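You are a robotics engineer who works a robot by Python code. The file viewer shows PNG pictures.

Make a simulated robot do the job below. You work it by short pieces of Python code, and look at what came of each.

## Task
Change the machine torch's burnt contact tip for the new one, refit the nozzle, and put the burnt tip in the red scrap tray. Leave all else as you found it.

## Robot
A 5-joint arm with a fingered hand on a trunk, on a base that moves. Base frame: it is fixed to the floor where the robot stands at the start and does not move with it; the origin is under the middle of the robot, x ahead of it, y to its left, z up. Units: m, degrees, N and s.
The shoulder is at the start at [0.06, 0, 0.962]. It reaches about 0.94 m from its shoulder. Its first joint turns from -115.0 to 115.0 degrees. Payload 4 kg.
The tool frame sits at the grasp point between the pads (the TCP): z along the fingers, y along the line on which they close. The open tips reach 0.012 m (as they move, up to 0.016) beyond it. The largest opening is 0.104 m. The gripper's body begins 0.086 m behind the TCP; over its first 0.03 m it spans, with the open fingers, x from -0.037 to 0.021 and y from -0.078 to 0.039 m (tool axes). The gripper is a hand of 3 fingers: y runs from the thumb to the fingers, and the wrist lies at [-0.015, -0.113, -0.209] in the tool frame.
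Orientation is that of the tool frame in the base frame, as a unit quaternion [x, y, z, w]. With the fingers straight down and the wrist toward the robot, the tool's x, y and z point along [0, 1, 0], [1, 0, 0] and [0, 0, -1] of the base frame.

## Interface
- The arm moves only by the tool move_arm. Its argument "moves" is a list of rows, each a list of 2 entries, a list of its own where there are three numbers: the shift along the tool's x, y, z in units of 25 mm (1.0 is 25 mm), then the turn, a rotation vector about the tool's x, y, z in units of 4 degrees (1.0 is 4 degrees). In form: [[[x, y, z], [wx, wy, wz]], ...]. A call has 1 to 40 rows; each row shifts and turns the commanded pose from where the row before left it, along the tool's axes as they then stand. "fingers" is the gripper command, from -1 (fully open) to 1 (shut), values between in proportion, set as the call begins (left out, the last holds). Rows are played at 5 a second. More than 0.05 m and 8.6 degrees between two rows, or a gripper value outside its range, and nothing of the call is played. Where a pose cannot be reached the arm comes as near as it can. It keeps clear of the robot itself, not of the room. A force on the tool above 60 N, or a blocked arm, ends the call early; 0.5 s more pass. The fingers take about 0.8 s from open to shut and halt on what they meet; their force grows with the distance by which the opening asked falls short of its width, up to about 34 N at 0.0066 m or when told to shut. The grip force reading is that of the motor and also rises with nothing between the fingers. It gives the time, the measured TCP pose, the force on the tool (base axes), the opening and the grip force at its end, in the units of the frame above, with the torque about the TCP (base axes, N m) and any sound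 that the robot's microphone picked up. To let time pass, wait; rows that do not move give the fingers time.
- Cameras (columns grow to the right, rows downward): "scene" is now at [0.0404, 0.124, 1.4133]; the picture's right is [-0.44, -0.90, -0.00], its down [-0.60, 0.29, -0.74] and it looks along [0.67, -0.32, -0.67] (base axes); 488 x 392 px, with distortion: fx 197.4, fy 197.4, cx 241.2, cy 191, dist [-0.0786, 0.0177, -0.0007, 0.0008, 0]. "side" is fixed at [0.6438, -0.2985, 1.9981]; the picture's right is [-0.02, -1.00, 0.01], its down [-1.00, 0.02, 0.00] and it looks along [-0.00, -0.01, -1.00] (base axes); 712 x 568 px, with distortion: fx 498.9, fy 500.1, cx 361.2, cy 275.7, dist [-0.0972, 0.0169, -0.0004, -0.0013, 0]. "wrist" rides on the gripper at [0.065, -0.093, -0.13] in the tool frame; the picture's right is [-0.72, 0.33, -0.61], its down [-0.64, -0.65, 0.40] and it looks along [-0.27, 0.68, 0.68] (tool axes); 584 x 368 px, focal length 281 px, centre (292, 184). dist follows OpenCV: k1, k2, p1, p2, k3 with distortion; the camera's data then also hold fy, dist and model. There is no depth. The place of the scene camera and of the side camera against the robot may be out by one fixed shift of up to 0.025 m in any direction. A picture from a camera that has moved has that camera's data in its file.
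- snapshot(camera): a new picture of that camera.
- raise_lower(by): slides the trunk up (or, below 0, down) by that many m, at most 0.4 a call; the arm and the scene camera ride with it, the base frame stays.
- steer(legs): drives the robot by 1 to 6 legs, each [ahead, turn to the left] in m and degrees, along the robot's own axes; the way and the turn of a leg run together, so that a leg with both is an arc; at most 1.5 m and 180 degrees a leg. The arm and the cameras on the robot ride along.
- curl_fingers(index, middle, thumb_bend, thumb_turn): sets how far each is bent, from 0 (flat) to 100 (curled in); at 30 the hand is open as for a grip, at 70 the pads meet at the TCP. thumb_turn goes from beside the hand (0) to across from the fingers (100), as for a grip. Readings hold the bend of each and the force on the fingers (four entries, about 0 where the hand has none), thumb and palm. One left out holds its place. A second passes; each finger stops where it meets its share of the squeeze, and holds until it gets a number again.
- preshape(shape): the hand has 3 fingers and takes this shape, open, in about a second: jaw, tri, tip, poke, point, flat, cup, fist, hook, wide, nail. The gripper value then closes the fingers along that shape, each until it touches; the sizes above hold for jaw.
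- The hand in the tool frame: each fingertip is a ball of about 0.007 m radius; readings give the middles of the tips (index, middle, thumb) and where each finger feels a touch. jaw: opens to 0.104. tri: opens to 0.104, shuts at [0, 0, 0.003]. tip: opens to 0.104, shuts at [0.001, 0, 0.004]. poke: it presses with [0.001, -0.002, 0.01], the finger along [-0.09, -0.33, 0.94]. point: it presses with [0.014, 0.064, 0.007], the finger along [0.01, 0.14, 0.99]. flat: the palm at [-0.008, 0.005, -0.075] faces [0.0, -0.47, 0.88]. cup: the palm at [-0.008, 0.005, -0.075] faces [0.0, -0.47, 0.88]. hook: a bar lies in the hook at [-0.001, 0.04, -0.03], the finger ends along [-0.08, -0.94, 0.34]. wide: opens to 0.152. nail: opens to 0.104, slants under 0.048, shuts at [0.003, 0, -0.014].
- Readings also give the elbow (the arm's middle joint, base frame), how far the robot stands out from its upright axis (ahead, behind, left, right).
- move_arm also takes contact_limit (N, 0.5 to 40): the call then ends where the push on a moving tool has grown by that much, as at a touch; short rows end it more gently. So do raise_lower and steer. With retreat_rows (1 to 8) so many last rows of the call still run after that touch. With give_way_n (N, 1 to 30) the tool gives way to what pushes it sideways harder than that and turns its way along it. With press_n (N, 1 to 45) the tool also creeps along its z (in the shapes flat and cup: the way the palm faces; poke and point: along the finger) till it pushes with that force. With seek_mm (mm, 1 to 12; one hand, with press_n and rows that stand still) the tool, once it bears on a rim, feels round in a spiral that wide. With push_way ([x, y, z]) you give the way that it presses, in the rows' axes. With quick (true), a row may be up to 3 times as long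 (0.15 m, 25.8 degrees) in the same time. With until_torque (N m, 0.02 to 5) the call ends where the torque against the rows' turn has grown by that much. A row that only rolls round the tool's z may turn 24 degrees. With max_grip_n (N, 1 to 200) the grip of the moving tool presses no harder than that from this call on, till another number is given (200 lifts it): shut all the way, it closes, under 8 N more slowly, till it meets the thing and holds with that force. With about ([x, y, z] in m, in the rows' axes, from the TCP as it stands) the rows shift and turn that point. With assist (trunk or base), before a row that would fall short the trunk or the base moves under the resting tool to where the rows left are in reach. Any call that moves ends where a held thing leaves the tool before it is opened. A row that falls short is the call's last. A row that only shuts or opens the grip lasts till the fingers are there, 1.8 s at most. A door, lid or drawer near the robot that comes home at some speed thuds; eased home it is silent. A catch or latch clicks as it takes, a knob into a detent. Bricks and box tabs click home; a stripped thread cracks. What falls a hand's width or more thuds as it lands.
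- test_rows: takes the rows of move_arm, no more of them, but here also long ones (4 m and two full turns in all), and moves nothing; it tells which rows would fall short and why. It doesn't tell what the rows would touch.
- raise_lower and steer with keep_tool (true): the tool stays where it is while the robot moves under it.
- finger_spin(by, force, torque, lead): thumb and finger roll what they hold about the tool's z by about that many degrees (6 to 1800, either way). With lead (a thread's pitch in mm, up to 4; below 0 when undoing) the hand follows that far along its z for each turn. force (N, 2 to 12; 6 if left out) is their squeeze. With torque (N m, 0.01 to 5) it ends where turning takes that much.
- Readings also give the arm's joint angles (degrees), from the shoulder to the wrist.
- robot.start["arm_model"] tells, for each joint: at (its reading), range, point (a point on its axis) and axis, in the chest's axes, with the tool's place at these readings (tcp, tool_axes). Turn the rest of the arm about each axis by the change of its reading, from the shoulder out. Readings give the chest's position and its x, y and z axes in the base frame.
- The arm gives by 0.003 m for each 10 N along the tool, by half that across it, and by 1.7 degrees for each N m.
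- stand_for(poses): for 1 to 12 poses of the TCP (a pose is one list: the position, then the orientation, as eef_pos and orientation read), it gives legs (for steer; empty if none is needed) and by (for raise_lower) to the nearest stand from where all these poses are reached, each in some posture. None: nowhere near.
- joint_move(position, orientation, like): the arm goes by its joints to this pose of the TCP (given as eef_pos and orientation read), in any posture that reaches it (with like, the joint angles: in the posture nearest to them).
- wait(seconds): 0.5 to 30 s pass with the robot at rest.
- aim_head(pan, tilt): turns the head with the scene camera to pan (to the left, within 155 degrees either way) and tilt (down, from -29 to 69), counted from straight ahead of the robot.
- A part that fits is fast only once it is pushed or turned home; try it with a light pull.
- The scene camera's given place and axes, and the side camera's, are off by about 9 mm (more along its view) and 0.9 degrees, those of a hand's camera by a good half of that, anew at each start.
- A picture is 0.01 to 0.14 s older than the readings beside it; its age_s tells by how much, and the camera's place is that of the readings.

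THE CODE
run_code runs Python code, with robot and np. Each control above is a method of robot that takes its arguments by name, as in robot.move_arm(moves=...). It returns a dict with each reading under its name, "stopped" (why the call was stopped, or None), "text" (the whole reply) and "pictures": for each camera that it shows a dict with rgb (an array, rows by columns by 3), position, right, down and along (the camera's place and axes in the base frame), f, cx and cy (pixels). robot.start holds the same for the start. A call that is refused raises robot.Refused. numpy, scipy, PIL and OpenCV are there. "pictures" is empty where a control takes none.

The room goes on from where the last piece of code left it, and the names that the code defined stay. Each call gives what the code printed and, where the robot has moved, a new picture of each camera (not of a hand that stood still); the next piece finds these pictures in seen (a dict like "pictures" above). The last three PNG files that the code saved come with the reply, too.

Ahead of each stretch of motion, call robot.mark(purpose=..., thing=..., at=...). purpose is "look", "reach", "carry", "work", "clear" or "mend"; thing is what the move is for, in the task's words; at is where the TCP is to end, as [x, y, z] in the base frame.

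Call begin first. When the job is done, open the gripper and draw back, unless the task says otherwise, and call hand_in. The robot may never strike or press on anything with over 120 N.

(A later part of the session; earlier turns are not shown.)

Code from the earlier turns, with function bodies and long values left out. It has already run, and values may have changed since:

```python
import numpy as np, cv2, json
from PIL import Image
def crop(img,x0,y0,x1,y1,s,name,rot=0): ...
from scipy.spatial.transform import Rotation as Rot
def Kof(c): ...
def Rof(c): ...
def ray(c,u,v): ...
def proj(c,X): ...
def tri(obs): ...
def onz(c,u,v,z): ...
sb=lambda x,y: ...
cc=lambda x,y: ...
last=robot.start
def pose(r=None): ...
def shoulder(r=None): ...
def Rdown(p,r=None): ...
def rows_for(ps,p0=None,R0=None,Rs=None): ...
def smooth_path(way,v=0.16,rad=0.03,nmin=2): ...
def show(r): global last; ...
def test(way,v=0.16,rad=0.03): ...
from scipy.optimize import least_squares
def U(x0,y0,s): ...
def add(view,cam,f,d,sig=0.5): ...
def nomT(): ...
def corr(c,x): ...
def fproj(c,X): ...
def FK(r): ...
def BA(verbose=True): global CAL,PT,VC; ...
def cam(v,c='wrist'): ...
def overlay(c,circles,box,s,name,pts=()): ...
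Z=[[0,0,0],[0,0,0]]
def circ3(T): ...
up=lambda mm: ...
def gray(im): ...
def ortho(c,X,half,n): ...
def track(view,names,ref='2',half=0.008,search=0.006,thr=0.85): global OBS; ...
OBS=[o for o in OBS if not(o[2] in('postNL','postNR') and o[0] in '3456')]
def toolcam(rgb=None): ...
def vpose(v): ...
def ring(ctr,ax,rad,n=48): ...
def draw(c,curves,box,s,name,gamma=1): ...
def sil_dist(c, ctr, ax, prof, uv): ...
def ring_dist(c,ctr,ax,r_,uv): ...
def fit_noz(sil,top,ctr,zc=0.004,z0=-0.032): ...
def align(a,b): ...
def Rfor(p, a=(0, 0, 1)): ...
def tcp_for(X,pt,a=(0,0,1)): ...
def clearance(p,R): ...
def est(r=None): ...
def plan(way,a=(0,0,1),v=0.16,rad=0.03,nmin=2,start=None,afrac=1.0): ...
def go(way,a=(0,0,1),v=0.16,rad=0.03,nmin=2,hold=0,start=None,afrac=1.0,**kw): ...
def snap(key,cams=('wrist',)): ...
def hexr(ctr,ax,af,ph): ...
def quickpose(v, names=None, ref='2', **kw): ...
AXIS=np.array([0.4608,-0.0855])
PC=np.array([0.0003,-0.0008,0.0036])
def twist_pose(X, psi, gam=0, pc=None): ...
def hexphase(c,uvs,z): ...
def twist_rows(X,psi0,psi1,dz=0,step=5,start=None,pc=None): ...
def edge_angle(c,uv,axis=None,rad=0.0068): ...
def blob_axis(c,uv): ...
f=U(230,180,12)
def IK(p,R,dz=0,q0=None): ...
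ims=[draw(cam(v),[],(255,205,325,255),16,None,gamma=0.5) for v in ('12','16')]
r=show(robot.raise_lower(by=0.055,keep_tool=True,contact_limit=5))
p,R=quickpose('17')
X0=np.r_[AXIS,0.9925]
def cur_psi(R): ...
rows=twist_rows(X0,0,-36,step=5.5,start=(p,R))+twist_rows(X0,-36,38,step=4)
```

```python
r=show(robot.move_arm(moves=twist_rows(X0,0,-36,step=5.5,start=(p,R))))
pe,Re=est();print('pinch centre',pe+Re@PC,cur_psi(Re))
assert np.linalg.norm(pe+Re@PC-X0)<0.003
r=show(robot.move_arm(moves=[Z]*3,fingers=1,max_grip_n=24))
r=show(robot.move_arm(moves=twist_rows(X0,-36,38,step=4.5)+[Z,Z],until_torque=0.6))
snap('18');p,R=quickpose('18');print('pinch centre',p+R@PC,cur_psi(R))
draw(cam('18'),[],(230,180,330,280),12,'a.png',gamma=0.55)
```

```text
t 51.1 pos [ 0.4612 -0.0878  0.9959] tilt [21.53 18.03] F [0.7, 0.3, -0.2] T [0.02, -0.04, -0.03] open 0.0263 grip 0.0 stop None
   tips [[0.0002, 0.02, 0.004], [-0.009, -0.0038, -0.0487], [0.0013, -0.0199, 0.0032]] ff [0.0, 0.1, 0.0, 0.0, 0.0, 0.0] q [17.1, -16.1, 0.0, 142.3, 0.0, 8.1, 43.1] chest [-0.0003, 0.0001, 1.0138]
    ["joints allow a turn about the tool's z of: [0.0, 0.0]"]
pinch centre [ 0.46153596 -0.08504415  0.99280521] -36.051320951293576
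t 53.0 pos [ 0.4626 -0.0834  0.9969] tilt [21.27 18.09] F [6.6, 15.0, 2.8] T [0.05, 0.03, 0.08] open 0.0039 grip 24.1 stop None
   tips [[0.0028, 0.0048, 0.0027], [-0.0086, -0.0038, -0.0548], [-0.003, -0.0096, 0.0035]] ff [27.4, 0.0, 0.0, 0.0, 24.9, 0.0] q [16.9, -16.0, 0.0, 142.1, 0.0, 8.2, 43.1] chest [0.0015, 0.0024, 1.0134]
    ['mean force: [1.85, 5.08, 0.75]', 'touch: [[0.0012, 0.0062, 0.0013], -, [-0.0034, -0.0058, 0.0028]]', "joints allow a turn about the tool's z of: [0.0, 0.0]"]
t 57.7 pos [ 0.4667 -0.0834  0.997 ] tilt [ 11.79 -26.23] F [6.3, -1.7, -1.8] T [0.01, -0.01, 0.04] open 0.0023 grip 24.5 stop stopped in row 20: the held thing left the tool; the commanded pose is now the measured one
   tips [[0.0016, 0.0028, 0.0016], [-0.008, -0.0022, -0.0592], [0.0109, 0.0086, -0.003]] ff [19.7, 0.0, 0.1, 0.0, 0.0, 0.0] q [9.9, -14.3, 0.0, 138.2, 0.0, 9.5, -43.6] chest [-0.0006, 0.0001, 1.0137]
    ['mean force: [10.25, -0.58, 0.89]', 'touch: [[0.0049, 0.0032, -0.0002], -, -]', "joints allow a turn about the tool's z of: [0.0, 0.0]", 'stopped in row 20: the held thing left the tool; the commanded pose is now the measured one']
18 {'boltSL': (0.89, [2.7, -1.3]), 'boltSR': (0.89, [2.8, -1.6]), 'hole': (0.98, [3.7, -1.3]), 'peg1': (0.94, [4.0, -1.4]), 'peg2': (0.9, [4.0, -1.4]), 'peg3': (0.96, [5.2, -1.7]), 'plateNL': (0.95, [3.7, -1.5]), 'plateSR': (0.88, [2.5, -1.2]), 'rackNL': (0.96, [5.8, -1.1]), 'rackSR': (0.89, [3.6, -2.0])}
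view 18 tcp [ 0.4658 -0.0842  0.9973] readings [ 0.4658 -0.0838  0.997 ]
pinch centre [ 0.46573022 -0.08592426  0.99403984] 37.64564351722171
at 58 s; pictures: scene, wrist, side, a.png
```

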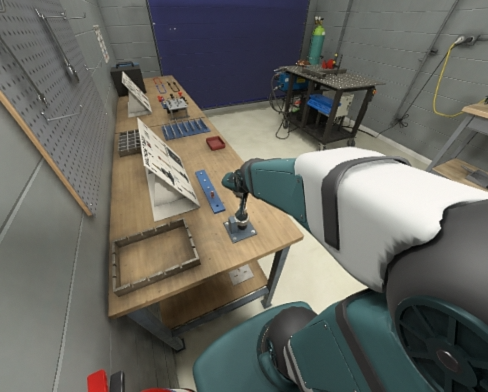

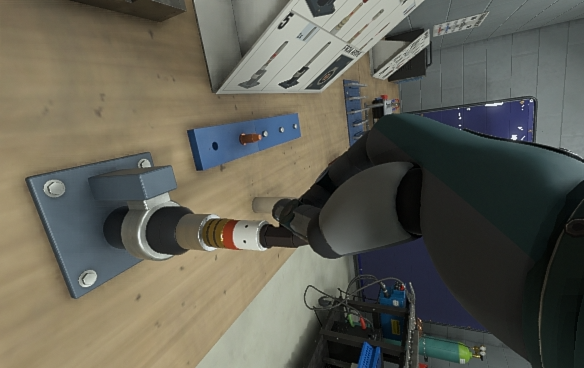

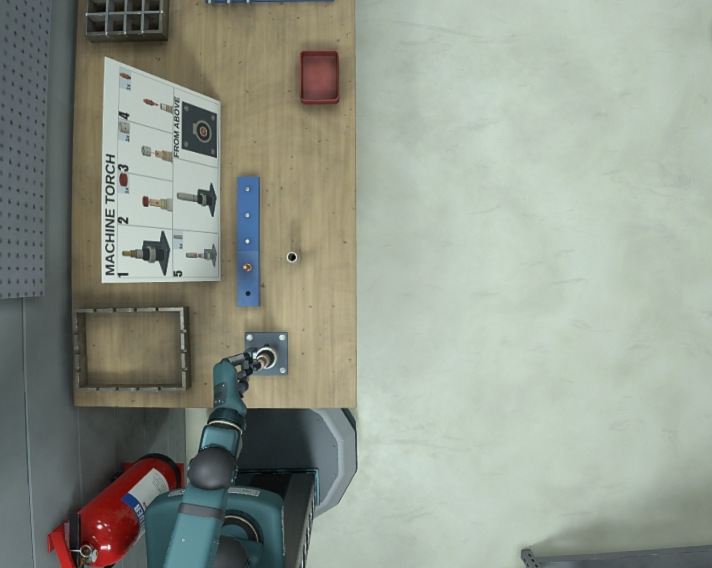

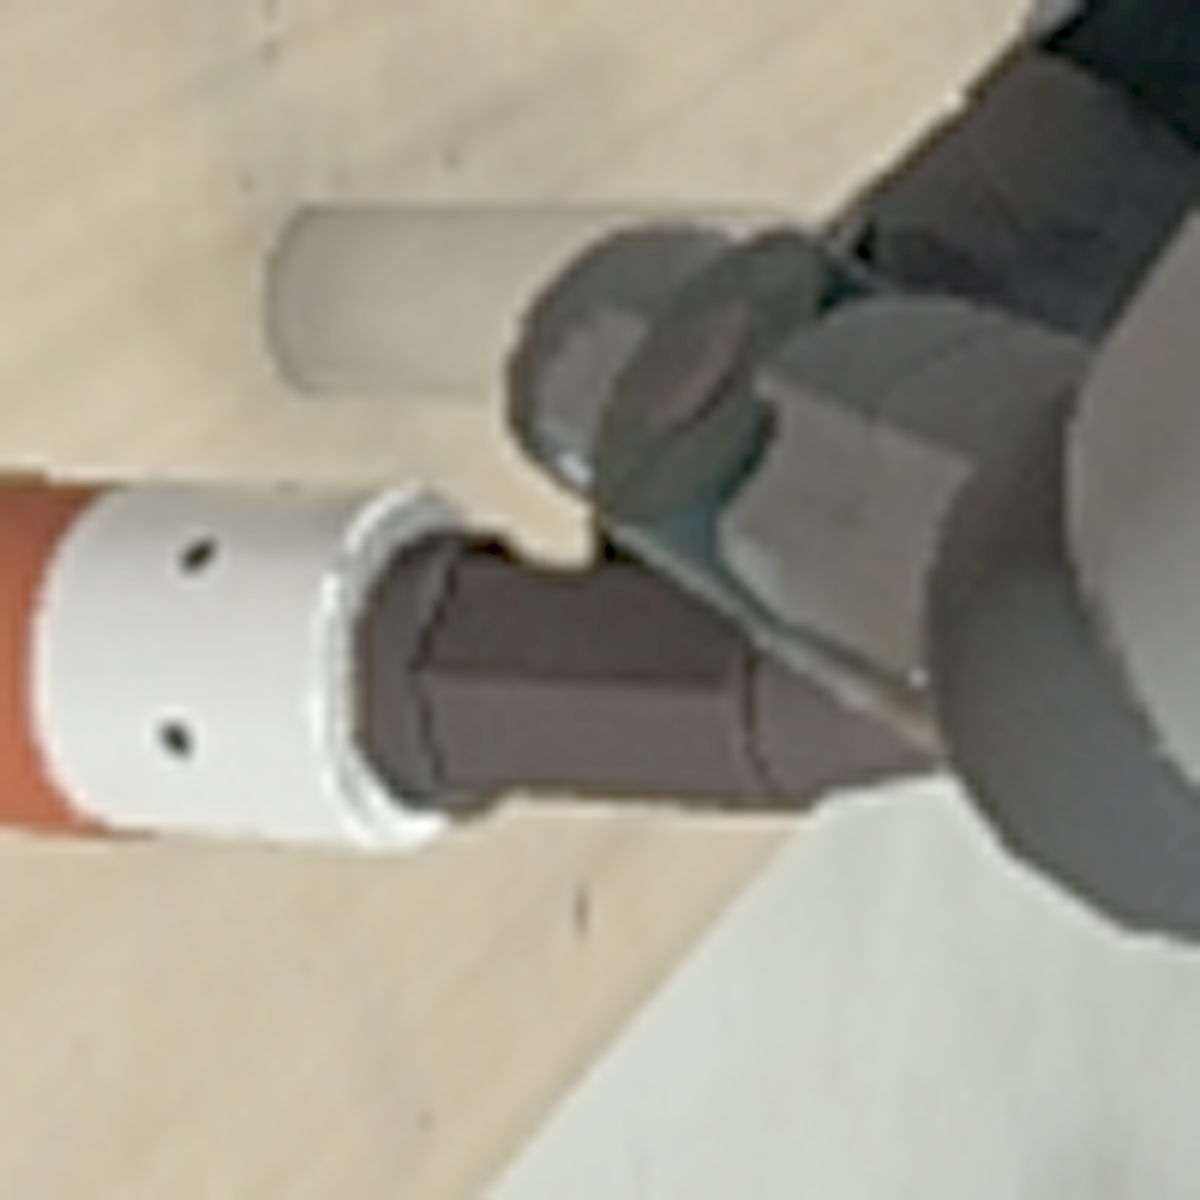

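```python
f=U(230,180,12)
print([edge_angle(cam('18'),f(*q)) for q in [(420,668),(730,686)]])
robot.mark(purpose="mend",thing="burnt contact tip",at=[0.4615,-0.086,0.996])
rows=[Z,Z]+twist_rows(X0,37.5,0,step=5.5,start=(p,R))
r=show(robot.move_arm(moves=rows,fingers=0.5,max_grip_n=10))
snap('19');p,R=quickpose('19');print('pinch centre',p+R@PC,cur_psi(R))
draw(cam('19'),[],(230,180,330,280),12,'a.png',gamma=0.55)
```

```text
[(151.8, 0.9838), (151.0, 1.0021)]
t 61.6 pos [ 0.4597 -0.085   0.9974] tilt [0. 0.] F [0.6, -0.5, -0.3] T [-0.01, 0.0, 0.0] open 0.0249 grip 0.0 stop None
   tips [[0.0001, 0.0205, 0.004], [-0.0088, -0.004, -0.0472], [-0.0012, -0.0212, 0.0027]] ff [0.0, 0.0, 0.0, 0.0, 0.0, 0.1] q [14.2, -11.2, 0.0, 131.9, 0.0, 22.3, 0.1] chest [0.0002, 0.0014, 1.0144]
    ["joints allow a turn about the tool's z of: [0.0, 0.0]"]
19 {'boltNL': (0.93, [0.0, 0.9]), 'boltSL': (0.96, [0.2, 0.9]), 'boltSR': (0.95, [0.2, 1.1]), 'hole': (0.99, [-0.1, 0.9]), 'peg1': (0.96, [-0.4, 0.7]), 'peg2': (0.93, [-1.5, 1.2]), 'peg3': (0.98, [-1.0, 0.9]), 'plateNL': (0.97, [-0.1, 1.0]), 'plateSL': (0.97, [0.2, 1.0]), 'plateSR': (0.97, [0.1, 1.2]), 'rackNL': (0.99, [-0.8, 0.8]), 'rackNR': (0.99, [-1.2, 0.9]), 'rackSL': (0.97, [-0.8, 1.0]), 'rackSR': (0.96, [-0.4, 1.3]), 'postSL': (0.98, [0.2, 0.9])}
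view 19 tcp [ 0.4594 -0.0858  0.9962] readings [ 0.4597 -0.0844  0.997 ]
pinch centre [ 0.45867038 -0.08531844  0.99260867] 0.18437060327925564
at 62 s; pictures: scene, wrist, side, a.png
```

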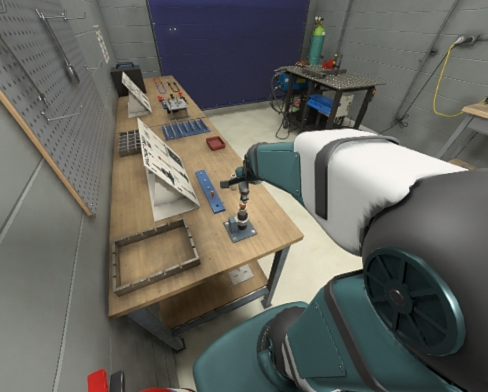

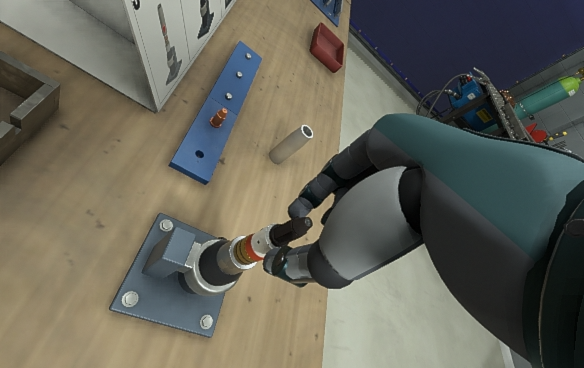

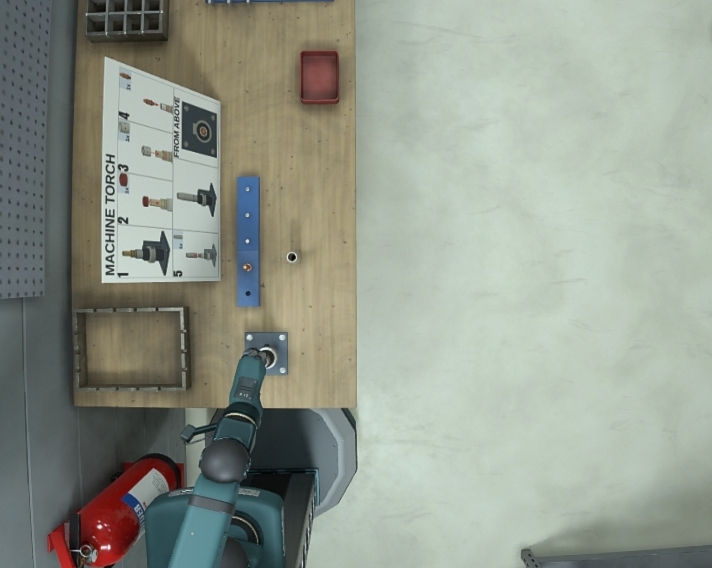

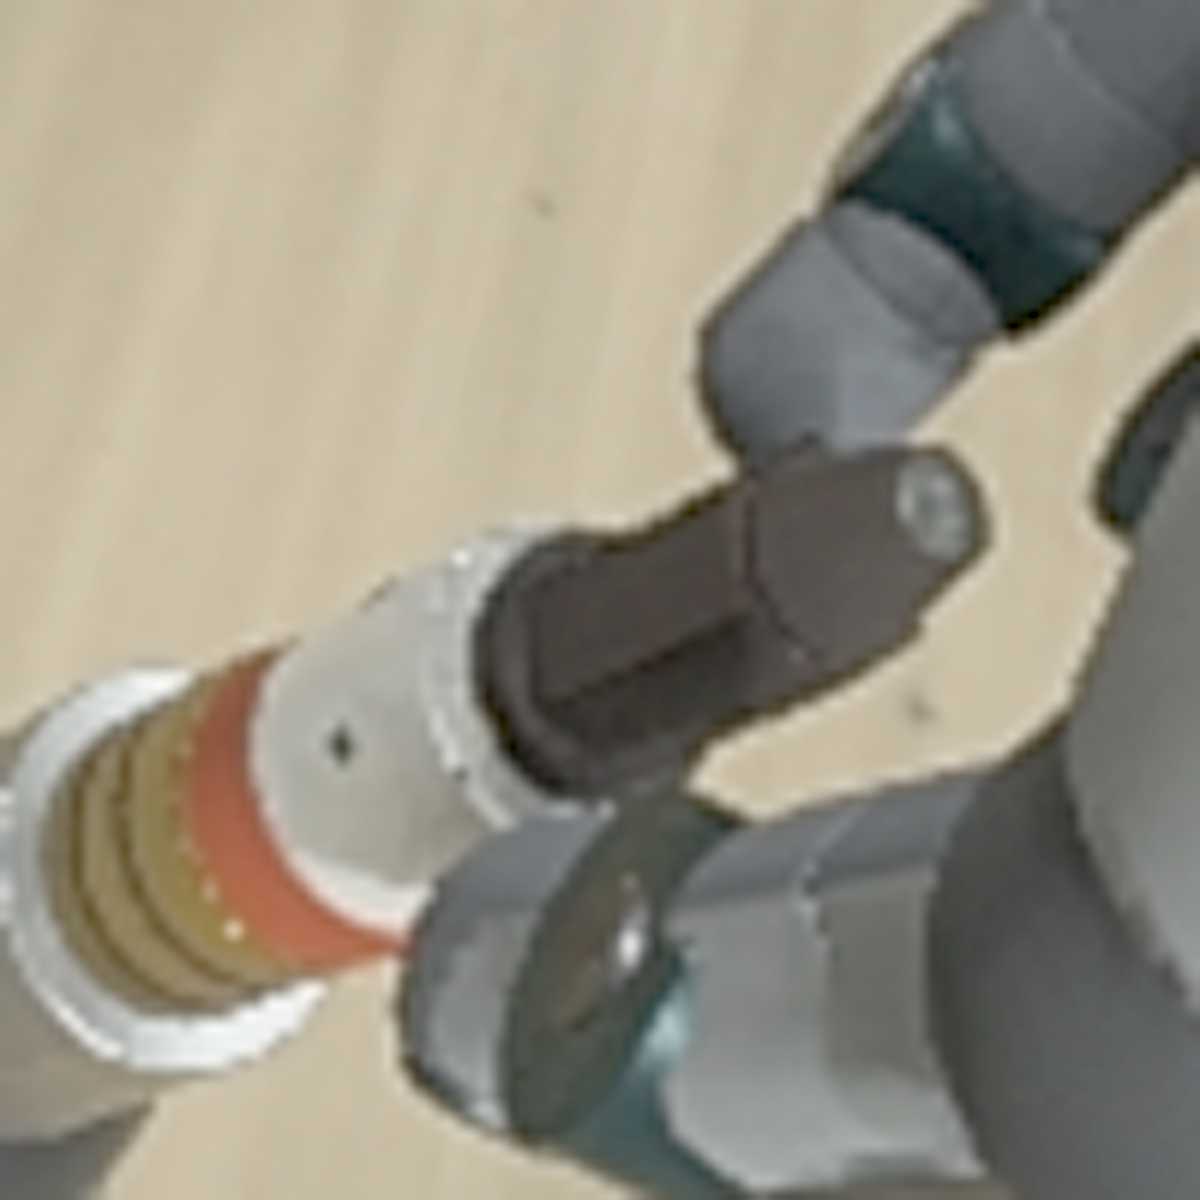

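```python
f=U(230,180,12)
B=blob_axis(cam('19'),f(935,505));print(B,[edge_angle(cam('19'),f(*q),B[:2]) for q in [(540,700),(740,610)]])
def nudge(d,R=None,n=2,**kw):
    R=est()[1] if R is None else R
    return show(robot.move_arm(moves=[[list(map(float,R.T@np.array(d)/0.025/n)),[0,0,0]]]*n,**kw))
robot.mark(purpose="work",thing="burnt contact tip",at=[0.4615,-0.086,0.998])
r=nudge(X0-(p+R@PC)+[0,0,0.0004],n=1)
r=show(robot.finger_spin(by=-360,lead=-1.25,force=6))
if r['stopped'] and 'no room' in r['stopped']:
    r=show(robot.finger_spin(by=-150,force=6))
snap('20');p,R=quickpose('20');print('pinch centre',p+R@PC,cur_psi(R))
draw(cam('20'),[],(230,180,330,280),12,'a.png',gamma=0.55)
```

```text
[ 0.46076599 -0.08553147  1.0119353 ] [(136.3, 0.9851), (137.8, 1.0028)]
t 62.1 pos [ 0.463  -0.0872  0.997 ] tilt [-0.16  0.02] F [0.7, 0.1, 0.4] T [-0.01, -0.03, -0.01] open 0.0249 grip 0.0 stop None
   tips [[0.0001, 0.0205, 0.004], [-0.0088, -0.004, -0.0472], [-0.0012, -0.0212, 0.0027]] ff [0.0, 0.0, 0.0, 0.0, 0.1, 0.0] q [14.2, -10.7, 0.0, 131.3, 0.0, 22.4, 0.0] chest [0.0004, 0.0013, 1.0144]
    ["joints allow a turn about the tool's z of: [0.0, 0.0]"]
t 65.6 pos [ 0.4614 -0.0863  0.9967] tilt [0. 0.] F [-1.2, 0.4, -0.7] T [-0.01, -0.01, 0.02] open 0.0066 grip 5.9 stop the wrist has no room to roll
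   tips [[0.001, 0.0096, 0.0035], [-0.0081, -0.0019, -0.0579], [-0.0002, -0.013, 0.003]] ff [6.2, 0.0, 0.0, 0.1, 7.2, 0.1] q [14.2, -10.8, 0.0, 131.5, 0.0, 22.4, 0.0] chest [0.0001, 0.0014, 1.0144]
    ['mean force: [-1.55, 0.06, 0.1]', 'touch: [[0.0004, 0.0055, 0.0038], -, [-0.0001, -0.0076, 0.0027]]', 'fingers rolled: 0.0', 'strokes: 0']
t 80.3 pos [ 0.4618 -0.0859  0.997 ] tilt [0. 0.] F [0.4, -0.5, -0.6] T [-0.01, 0.03, -0.02] open 0.0118 grip 0.0 stop None
   tips [[0.0, 0.0141, 0.0047], [-0.0089, -0.002, -0.0513], [0.0005, -0.017, 0.0039]] ff [0.1, 0.0, 0.0, 0.0, 0.0, 0.0] q [14.2, -10.8, 0.0, 131.4, 0.0, 22.4, 0.0] chest [0.0002, 0.0014, 1.0144]
    ['fingers rolled: -152.0', 'strokes: 7']
20 {'boltNL': (0.95, [0.1, 0.4]), 'boltSL': (0.95, [0.7, 0.4]), 'boltSR': (0.96, [0.8, 1.0]), 'hole': (0.98, [-0.4, 0.4]), 'peg1': (0.98, [-0.9, 0.4]), 'peg2': (0.92, [-2.0, 0.7]), 'peg3': (0.98, [-1.5, 0.4]), 'plateNL': (0.98, [0.1, 0.4]), 'plateSL': (0.98, [0.8, 0.3]), 'plateSR': (0.97, [0.9, 0.9]), 'rackNL': (0.98, [-1.2, 0.6]), 'rackNR': (0.99, [-1.4, 0.8]), 'rackSL': (0.97, [-0.9, 0.2]), 'rackSR': (0.97, [-0.6, 0.6]), 'postSL': (0.99, [0.4, 0.5])}
view 20 tcp [ 0.4617 -0.0866  0.9962] readings [ 0.462  -0.0853  0.9972]
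pinch centre [ 0.46104254 -0.08613113  0.99264419] 0.14412382009217298
at 80 s; pictures: scene, wrist, side, a.png
```

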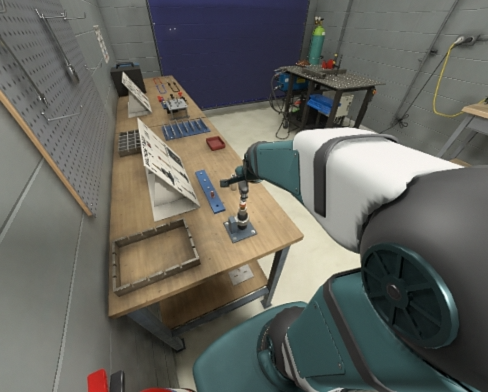

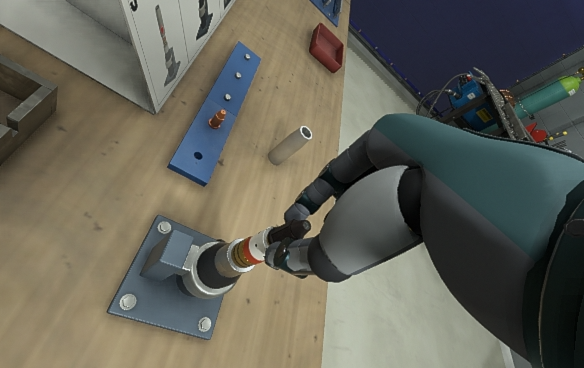

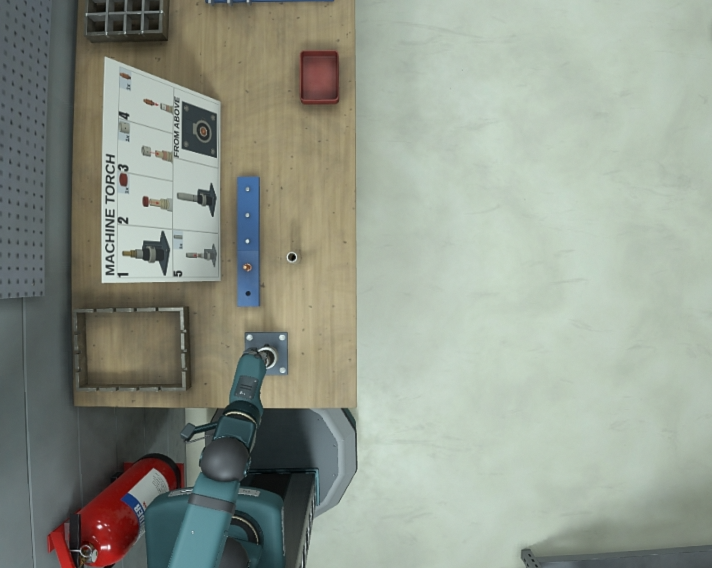

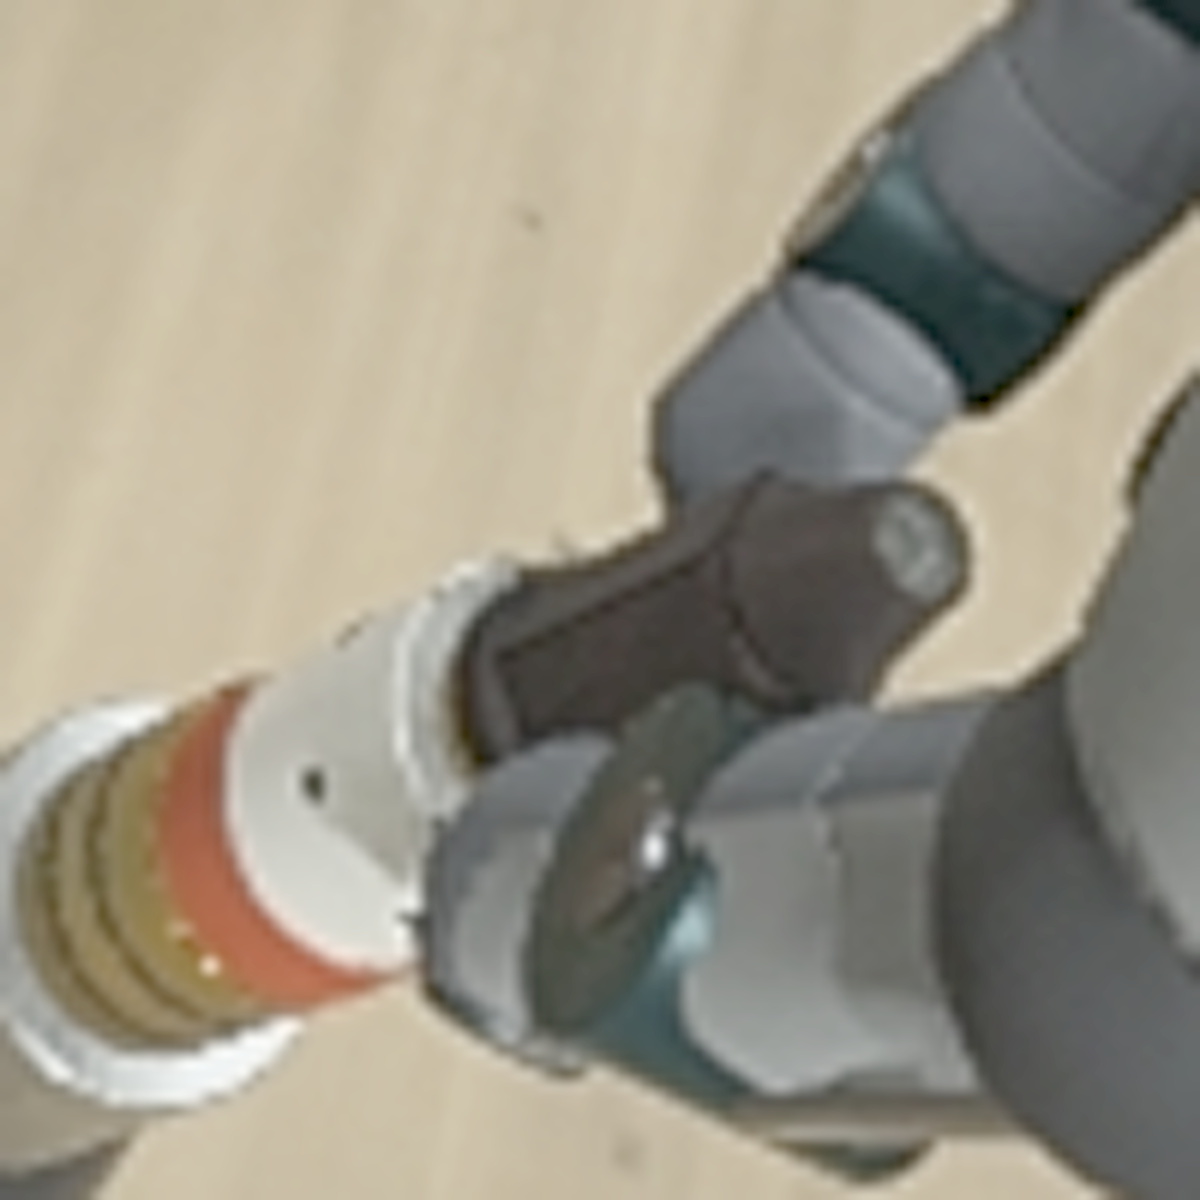

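```python
def strip(v,z0=0.955,z1=1.022,w=0.016,res=0.00006,gamma=0.55,lines=True):
    # picture resampled on the vertical plane through the torch axis that faces the camera
    c=cam(v);d=np.r_[AXIS-c['position'][:2],0];d/=np.linalg.norm(d);s=np.cross(d,[0,0,1])
    a=np.arange(-w,w,res);z=np.arange(z1,z0,-res);A,Zz=np.meshgrid(a,z)
    X=np.r_[AXIS,0]+A[...,None]*s+Zz[...,None]*np.array([0,0,1])
    uv=fproj(c,X).astype(np.float32);im=cv2.remap(c['rgb'],uv[...,0],uv[...,1],cv2.INTER_CUBIC)
    im=(255*(im/255.)**gamma).astype(np.uint8)
    if lines:
        for zz in np.arange(np.ceil(z0*200)/200,z1,0.005):
            y=int((z1-zz)/res);cv2.line(im,(0,y),(60,y),(0,255,0),1);cv2.line(im,(im.shape[1]-30,y),(im.shape[1],y),(0,255,0),1);cv2.putText(im,'%.3f'%zz,(2,y-3),0,0.45,(0,0,255),1)
    cv2.putText(im,v,(im.shape[1]-60,25),0,0.8,(255,0,0),2)
    return im
def strips(vs,name='a.png',**kw): Image.fromarray(np.hstack([strip(v,**kw) for v in vs])).save(name)
import io,contextlib
def qp(v,**kw):
    with contextlib.redirect_stdout(io.StringIO()): p,R=quickpose(v,**kw)
    print('view',v,'tcp',p.round(4),'pinch',(p+R@PC).round(4),'landmarks',sum(o[0]==v for o in OBS));return p,R
r=show(robot.finger_spin(by=-260,force=6))
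snap('21');p,R=qp('21')
strips(['12','20','21'])
```

```text
t 100.8 pos [ 0.4618 -0.086   0.997 ] tilt [0. 0.] F [0.1, 0.2, 0.7] T [0.02, 0.02, -0.01] open 0.0163 grip 0.0 stop None
   tips [[0.0007, 0.0149, 0.0039], [-0.0088, -0.0029, -0.0505], [0.0001, -0.0182, 0.0026]] ff [0.0, 0.0, 0.0, 0.0, 0.1, 0.1] q [14.2, -10.8, 0.0, 131.4, 0.0, 22.4, 0.0] chest [0.0002, 0.0014, 1.0144]
    ['mean force: [-0.33, 0.05, -0.06]', 'fingers rolled: -258.0', 'strokes: 9']
view 21 tcp [ 0.4617 -0.0866  0.9964] pinch [ 0.461  -0.0861  0.9928] landmarks 15
at 101 s; pictures: scene, wrist, side, a.png
```

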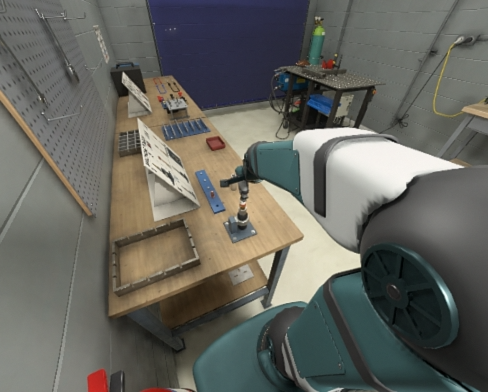

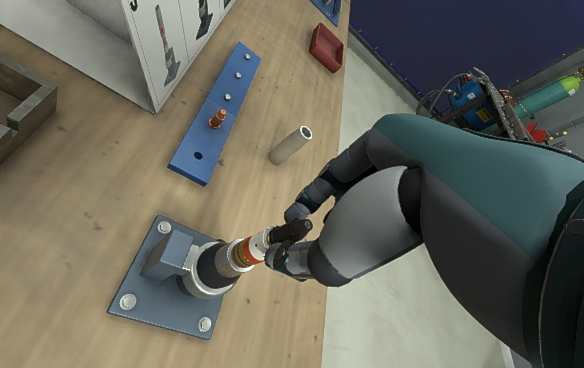

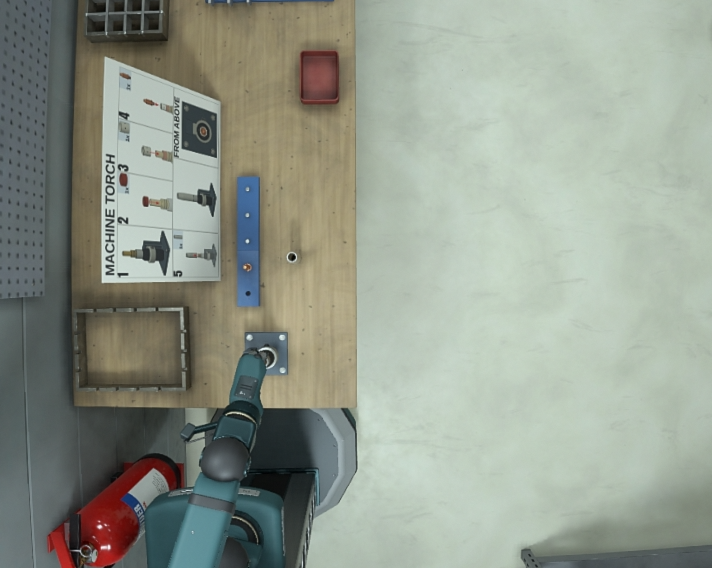

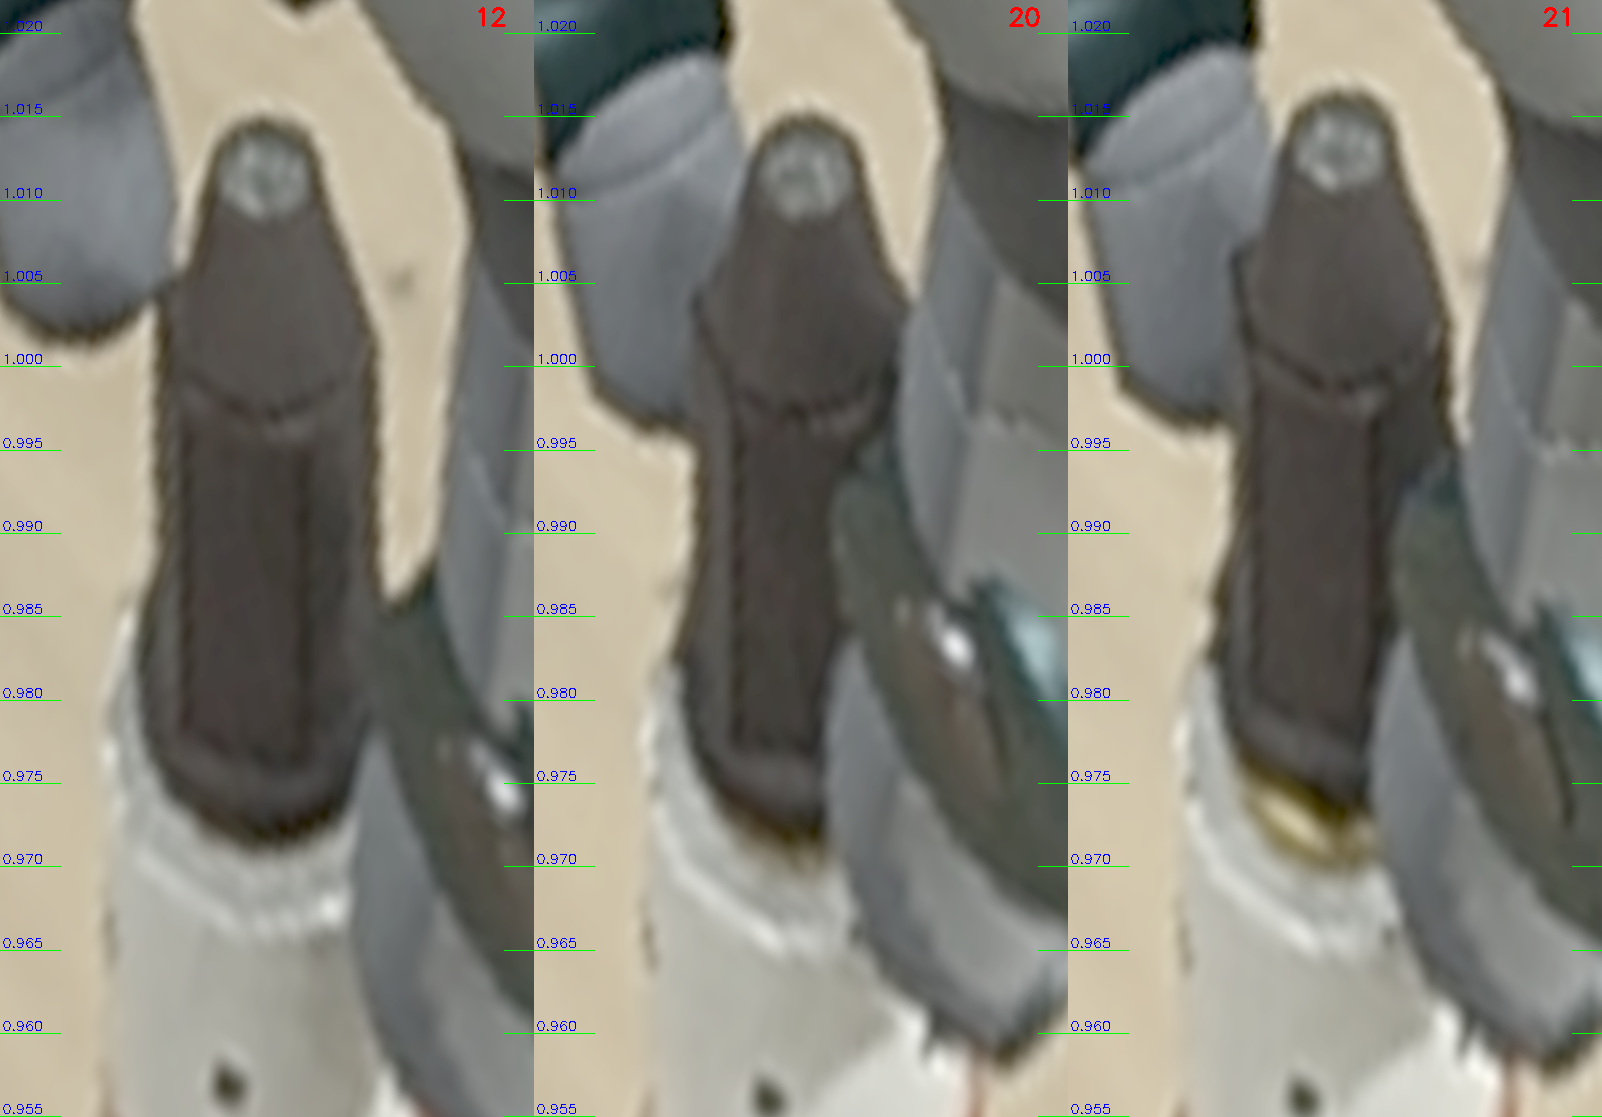

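```python
r=show(robot.move_arm(moves=[Z],fingers=1,max_grip_n=6))
r=show(robot.move_arm(moves=[up(0.8)]*4+[Z,Z],contact_limit=3.5))
snap('22');p,R=qp('22')
strips(['12','21','22'])
```

```text
t 101.9 pos [ 0.4618 -0.0858  0.997 ] tilt [0. 0.] F [0.0, -0.6, 0.4] T [-0.02, -0.01, -0.01] open 0.0058 grip 5.3 stop None
   tips [[0.0012, 0.0095, 0.0039], [-0.0086, -0.0034, -0.0508], [-0.0002, -0.0132, 0.0032]] ff [6.2, 0.0, 0.1, 0.1, 6.3, 0.0] q [14.2, -10.8, 0.0, 131.4, 0.0, 22.4, 0.0] chest [0.0002, 0.0014, 1.0144]
    ['mean force: [0.34, -0.18, 0.25]', 'touch: [[0.0005, 0.0047, 0.0044], -, [0.0004, -0.0081, 0.0036]]', "joints allow a turn about the tool's z of: [0.0, 0.0]"]
t 103.3 pos [ 0.4626 -0.0861  0.9975] tilt [0. 0.] F [0.3, -0.1, -1.4] T [-0.01, 0.0, 0.0] open 0.0049 grip 6.0 stop stopped in row 4: the force on the tool changed by as much as was asked; the commanded pose now lies on the row's line, as far along as the tool got
   tips [[0.0006, 0.0098, 0.0051], [-0.0095, -0.0014, -0.0587], [-0.0002, -0.0132, 0.0032]] ff [5.6, 0.1, 0.0, 0.0, 6.3, 0.0] q [14.1, -10.8, 0.0, 131.3, 0.0, 22.5, 0.0] chest [0.0002, 0.0013, 1.0144]
    ['touch: [[0.0003, 0.005, 0.0054], -, [0.0011, -0.0076, 0.0031]]', "joints allow a turn about the tool's z of: [0.0, 0.0]", "stopped in row 4: the force on the tool changed by as much as was asked; the commanded pose now lies on the row's line, as far along as the tool got"]
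view 22 tcp [ 0.4618 -0.0863  0.9969] pinch [ 0.4611 -0.0858  0.9933] landmarks 15
at 103 s; pictures: scene, wrist, side, a.png
```

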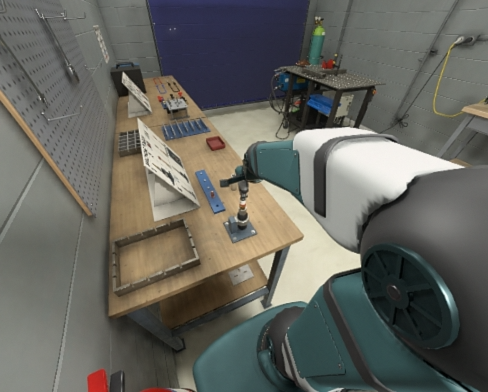

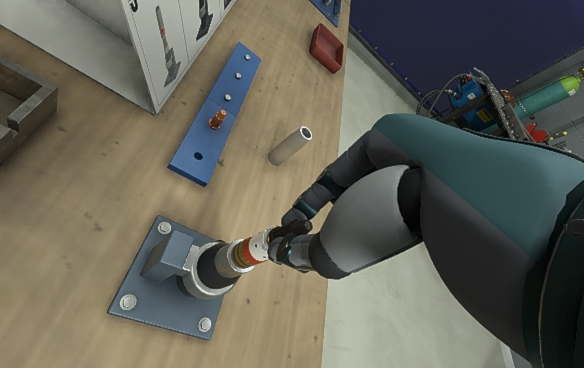

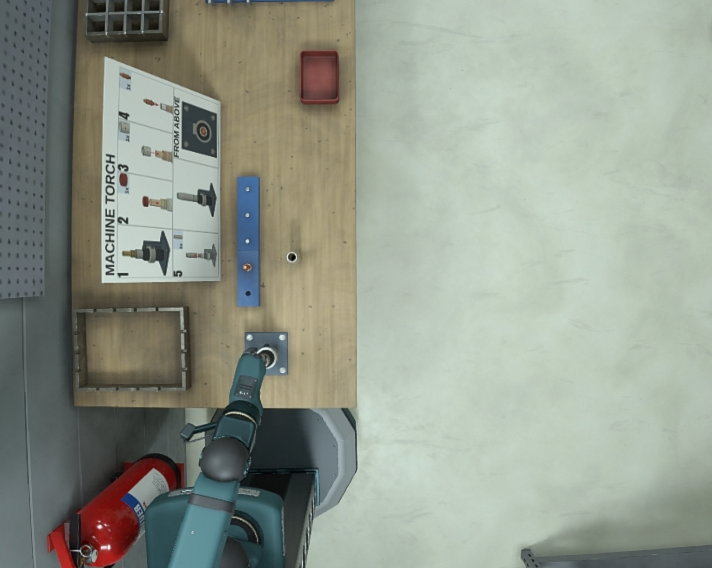

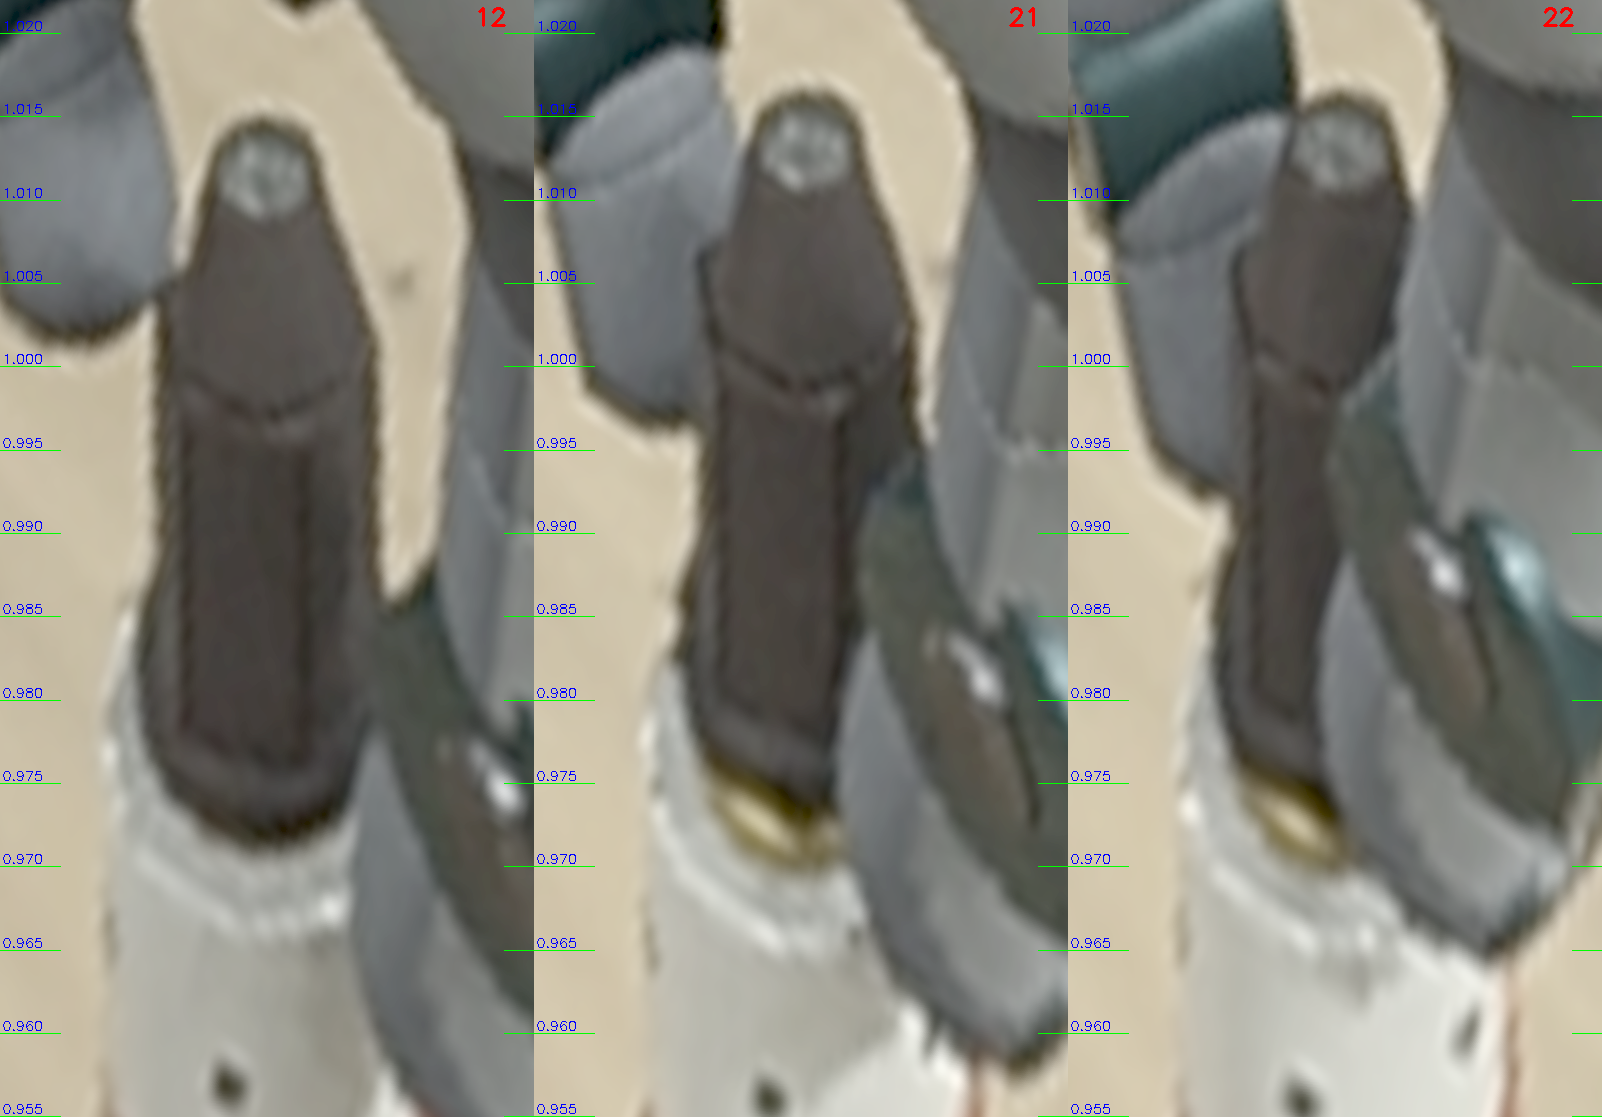

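```python
r=show(robot.finger_spin(by=-220,force=6))
snap('23');p,R=qp('23')
strips(['12','21','23'])
```

```text
t 121.8 pos [ 0.4626 -0.0861  0.9977] tilt [0. 0.] F [-0.1, 0.5, 0.0] T [0.03, -0.01, 0.02] open 0.0129 grip 0.0 stop None
   tips [[0.001, 0.0138, 0.0049], [-0.0078, -0.0031, -0.0511], [0.0001, -0.0186, 0.0027]] ff [0.1, 0.0, 0.1, 0.0, 0.0, 0.0] q [14.1, -10.8, 0.0, 131.3, 0.0, 22.6, 0.1] chest [0.0002, 0.0014, 1.0144]
    ['fingers rolled: -219.0', 'strokes: 9']
view 23 tcp [ 0.4619 -0.0859  0.9979] pinch [ 0.4612 -0.0854  0.9943] landmarks 15
at 122 s; pictures: scene, wrist, side, a.png
```

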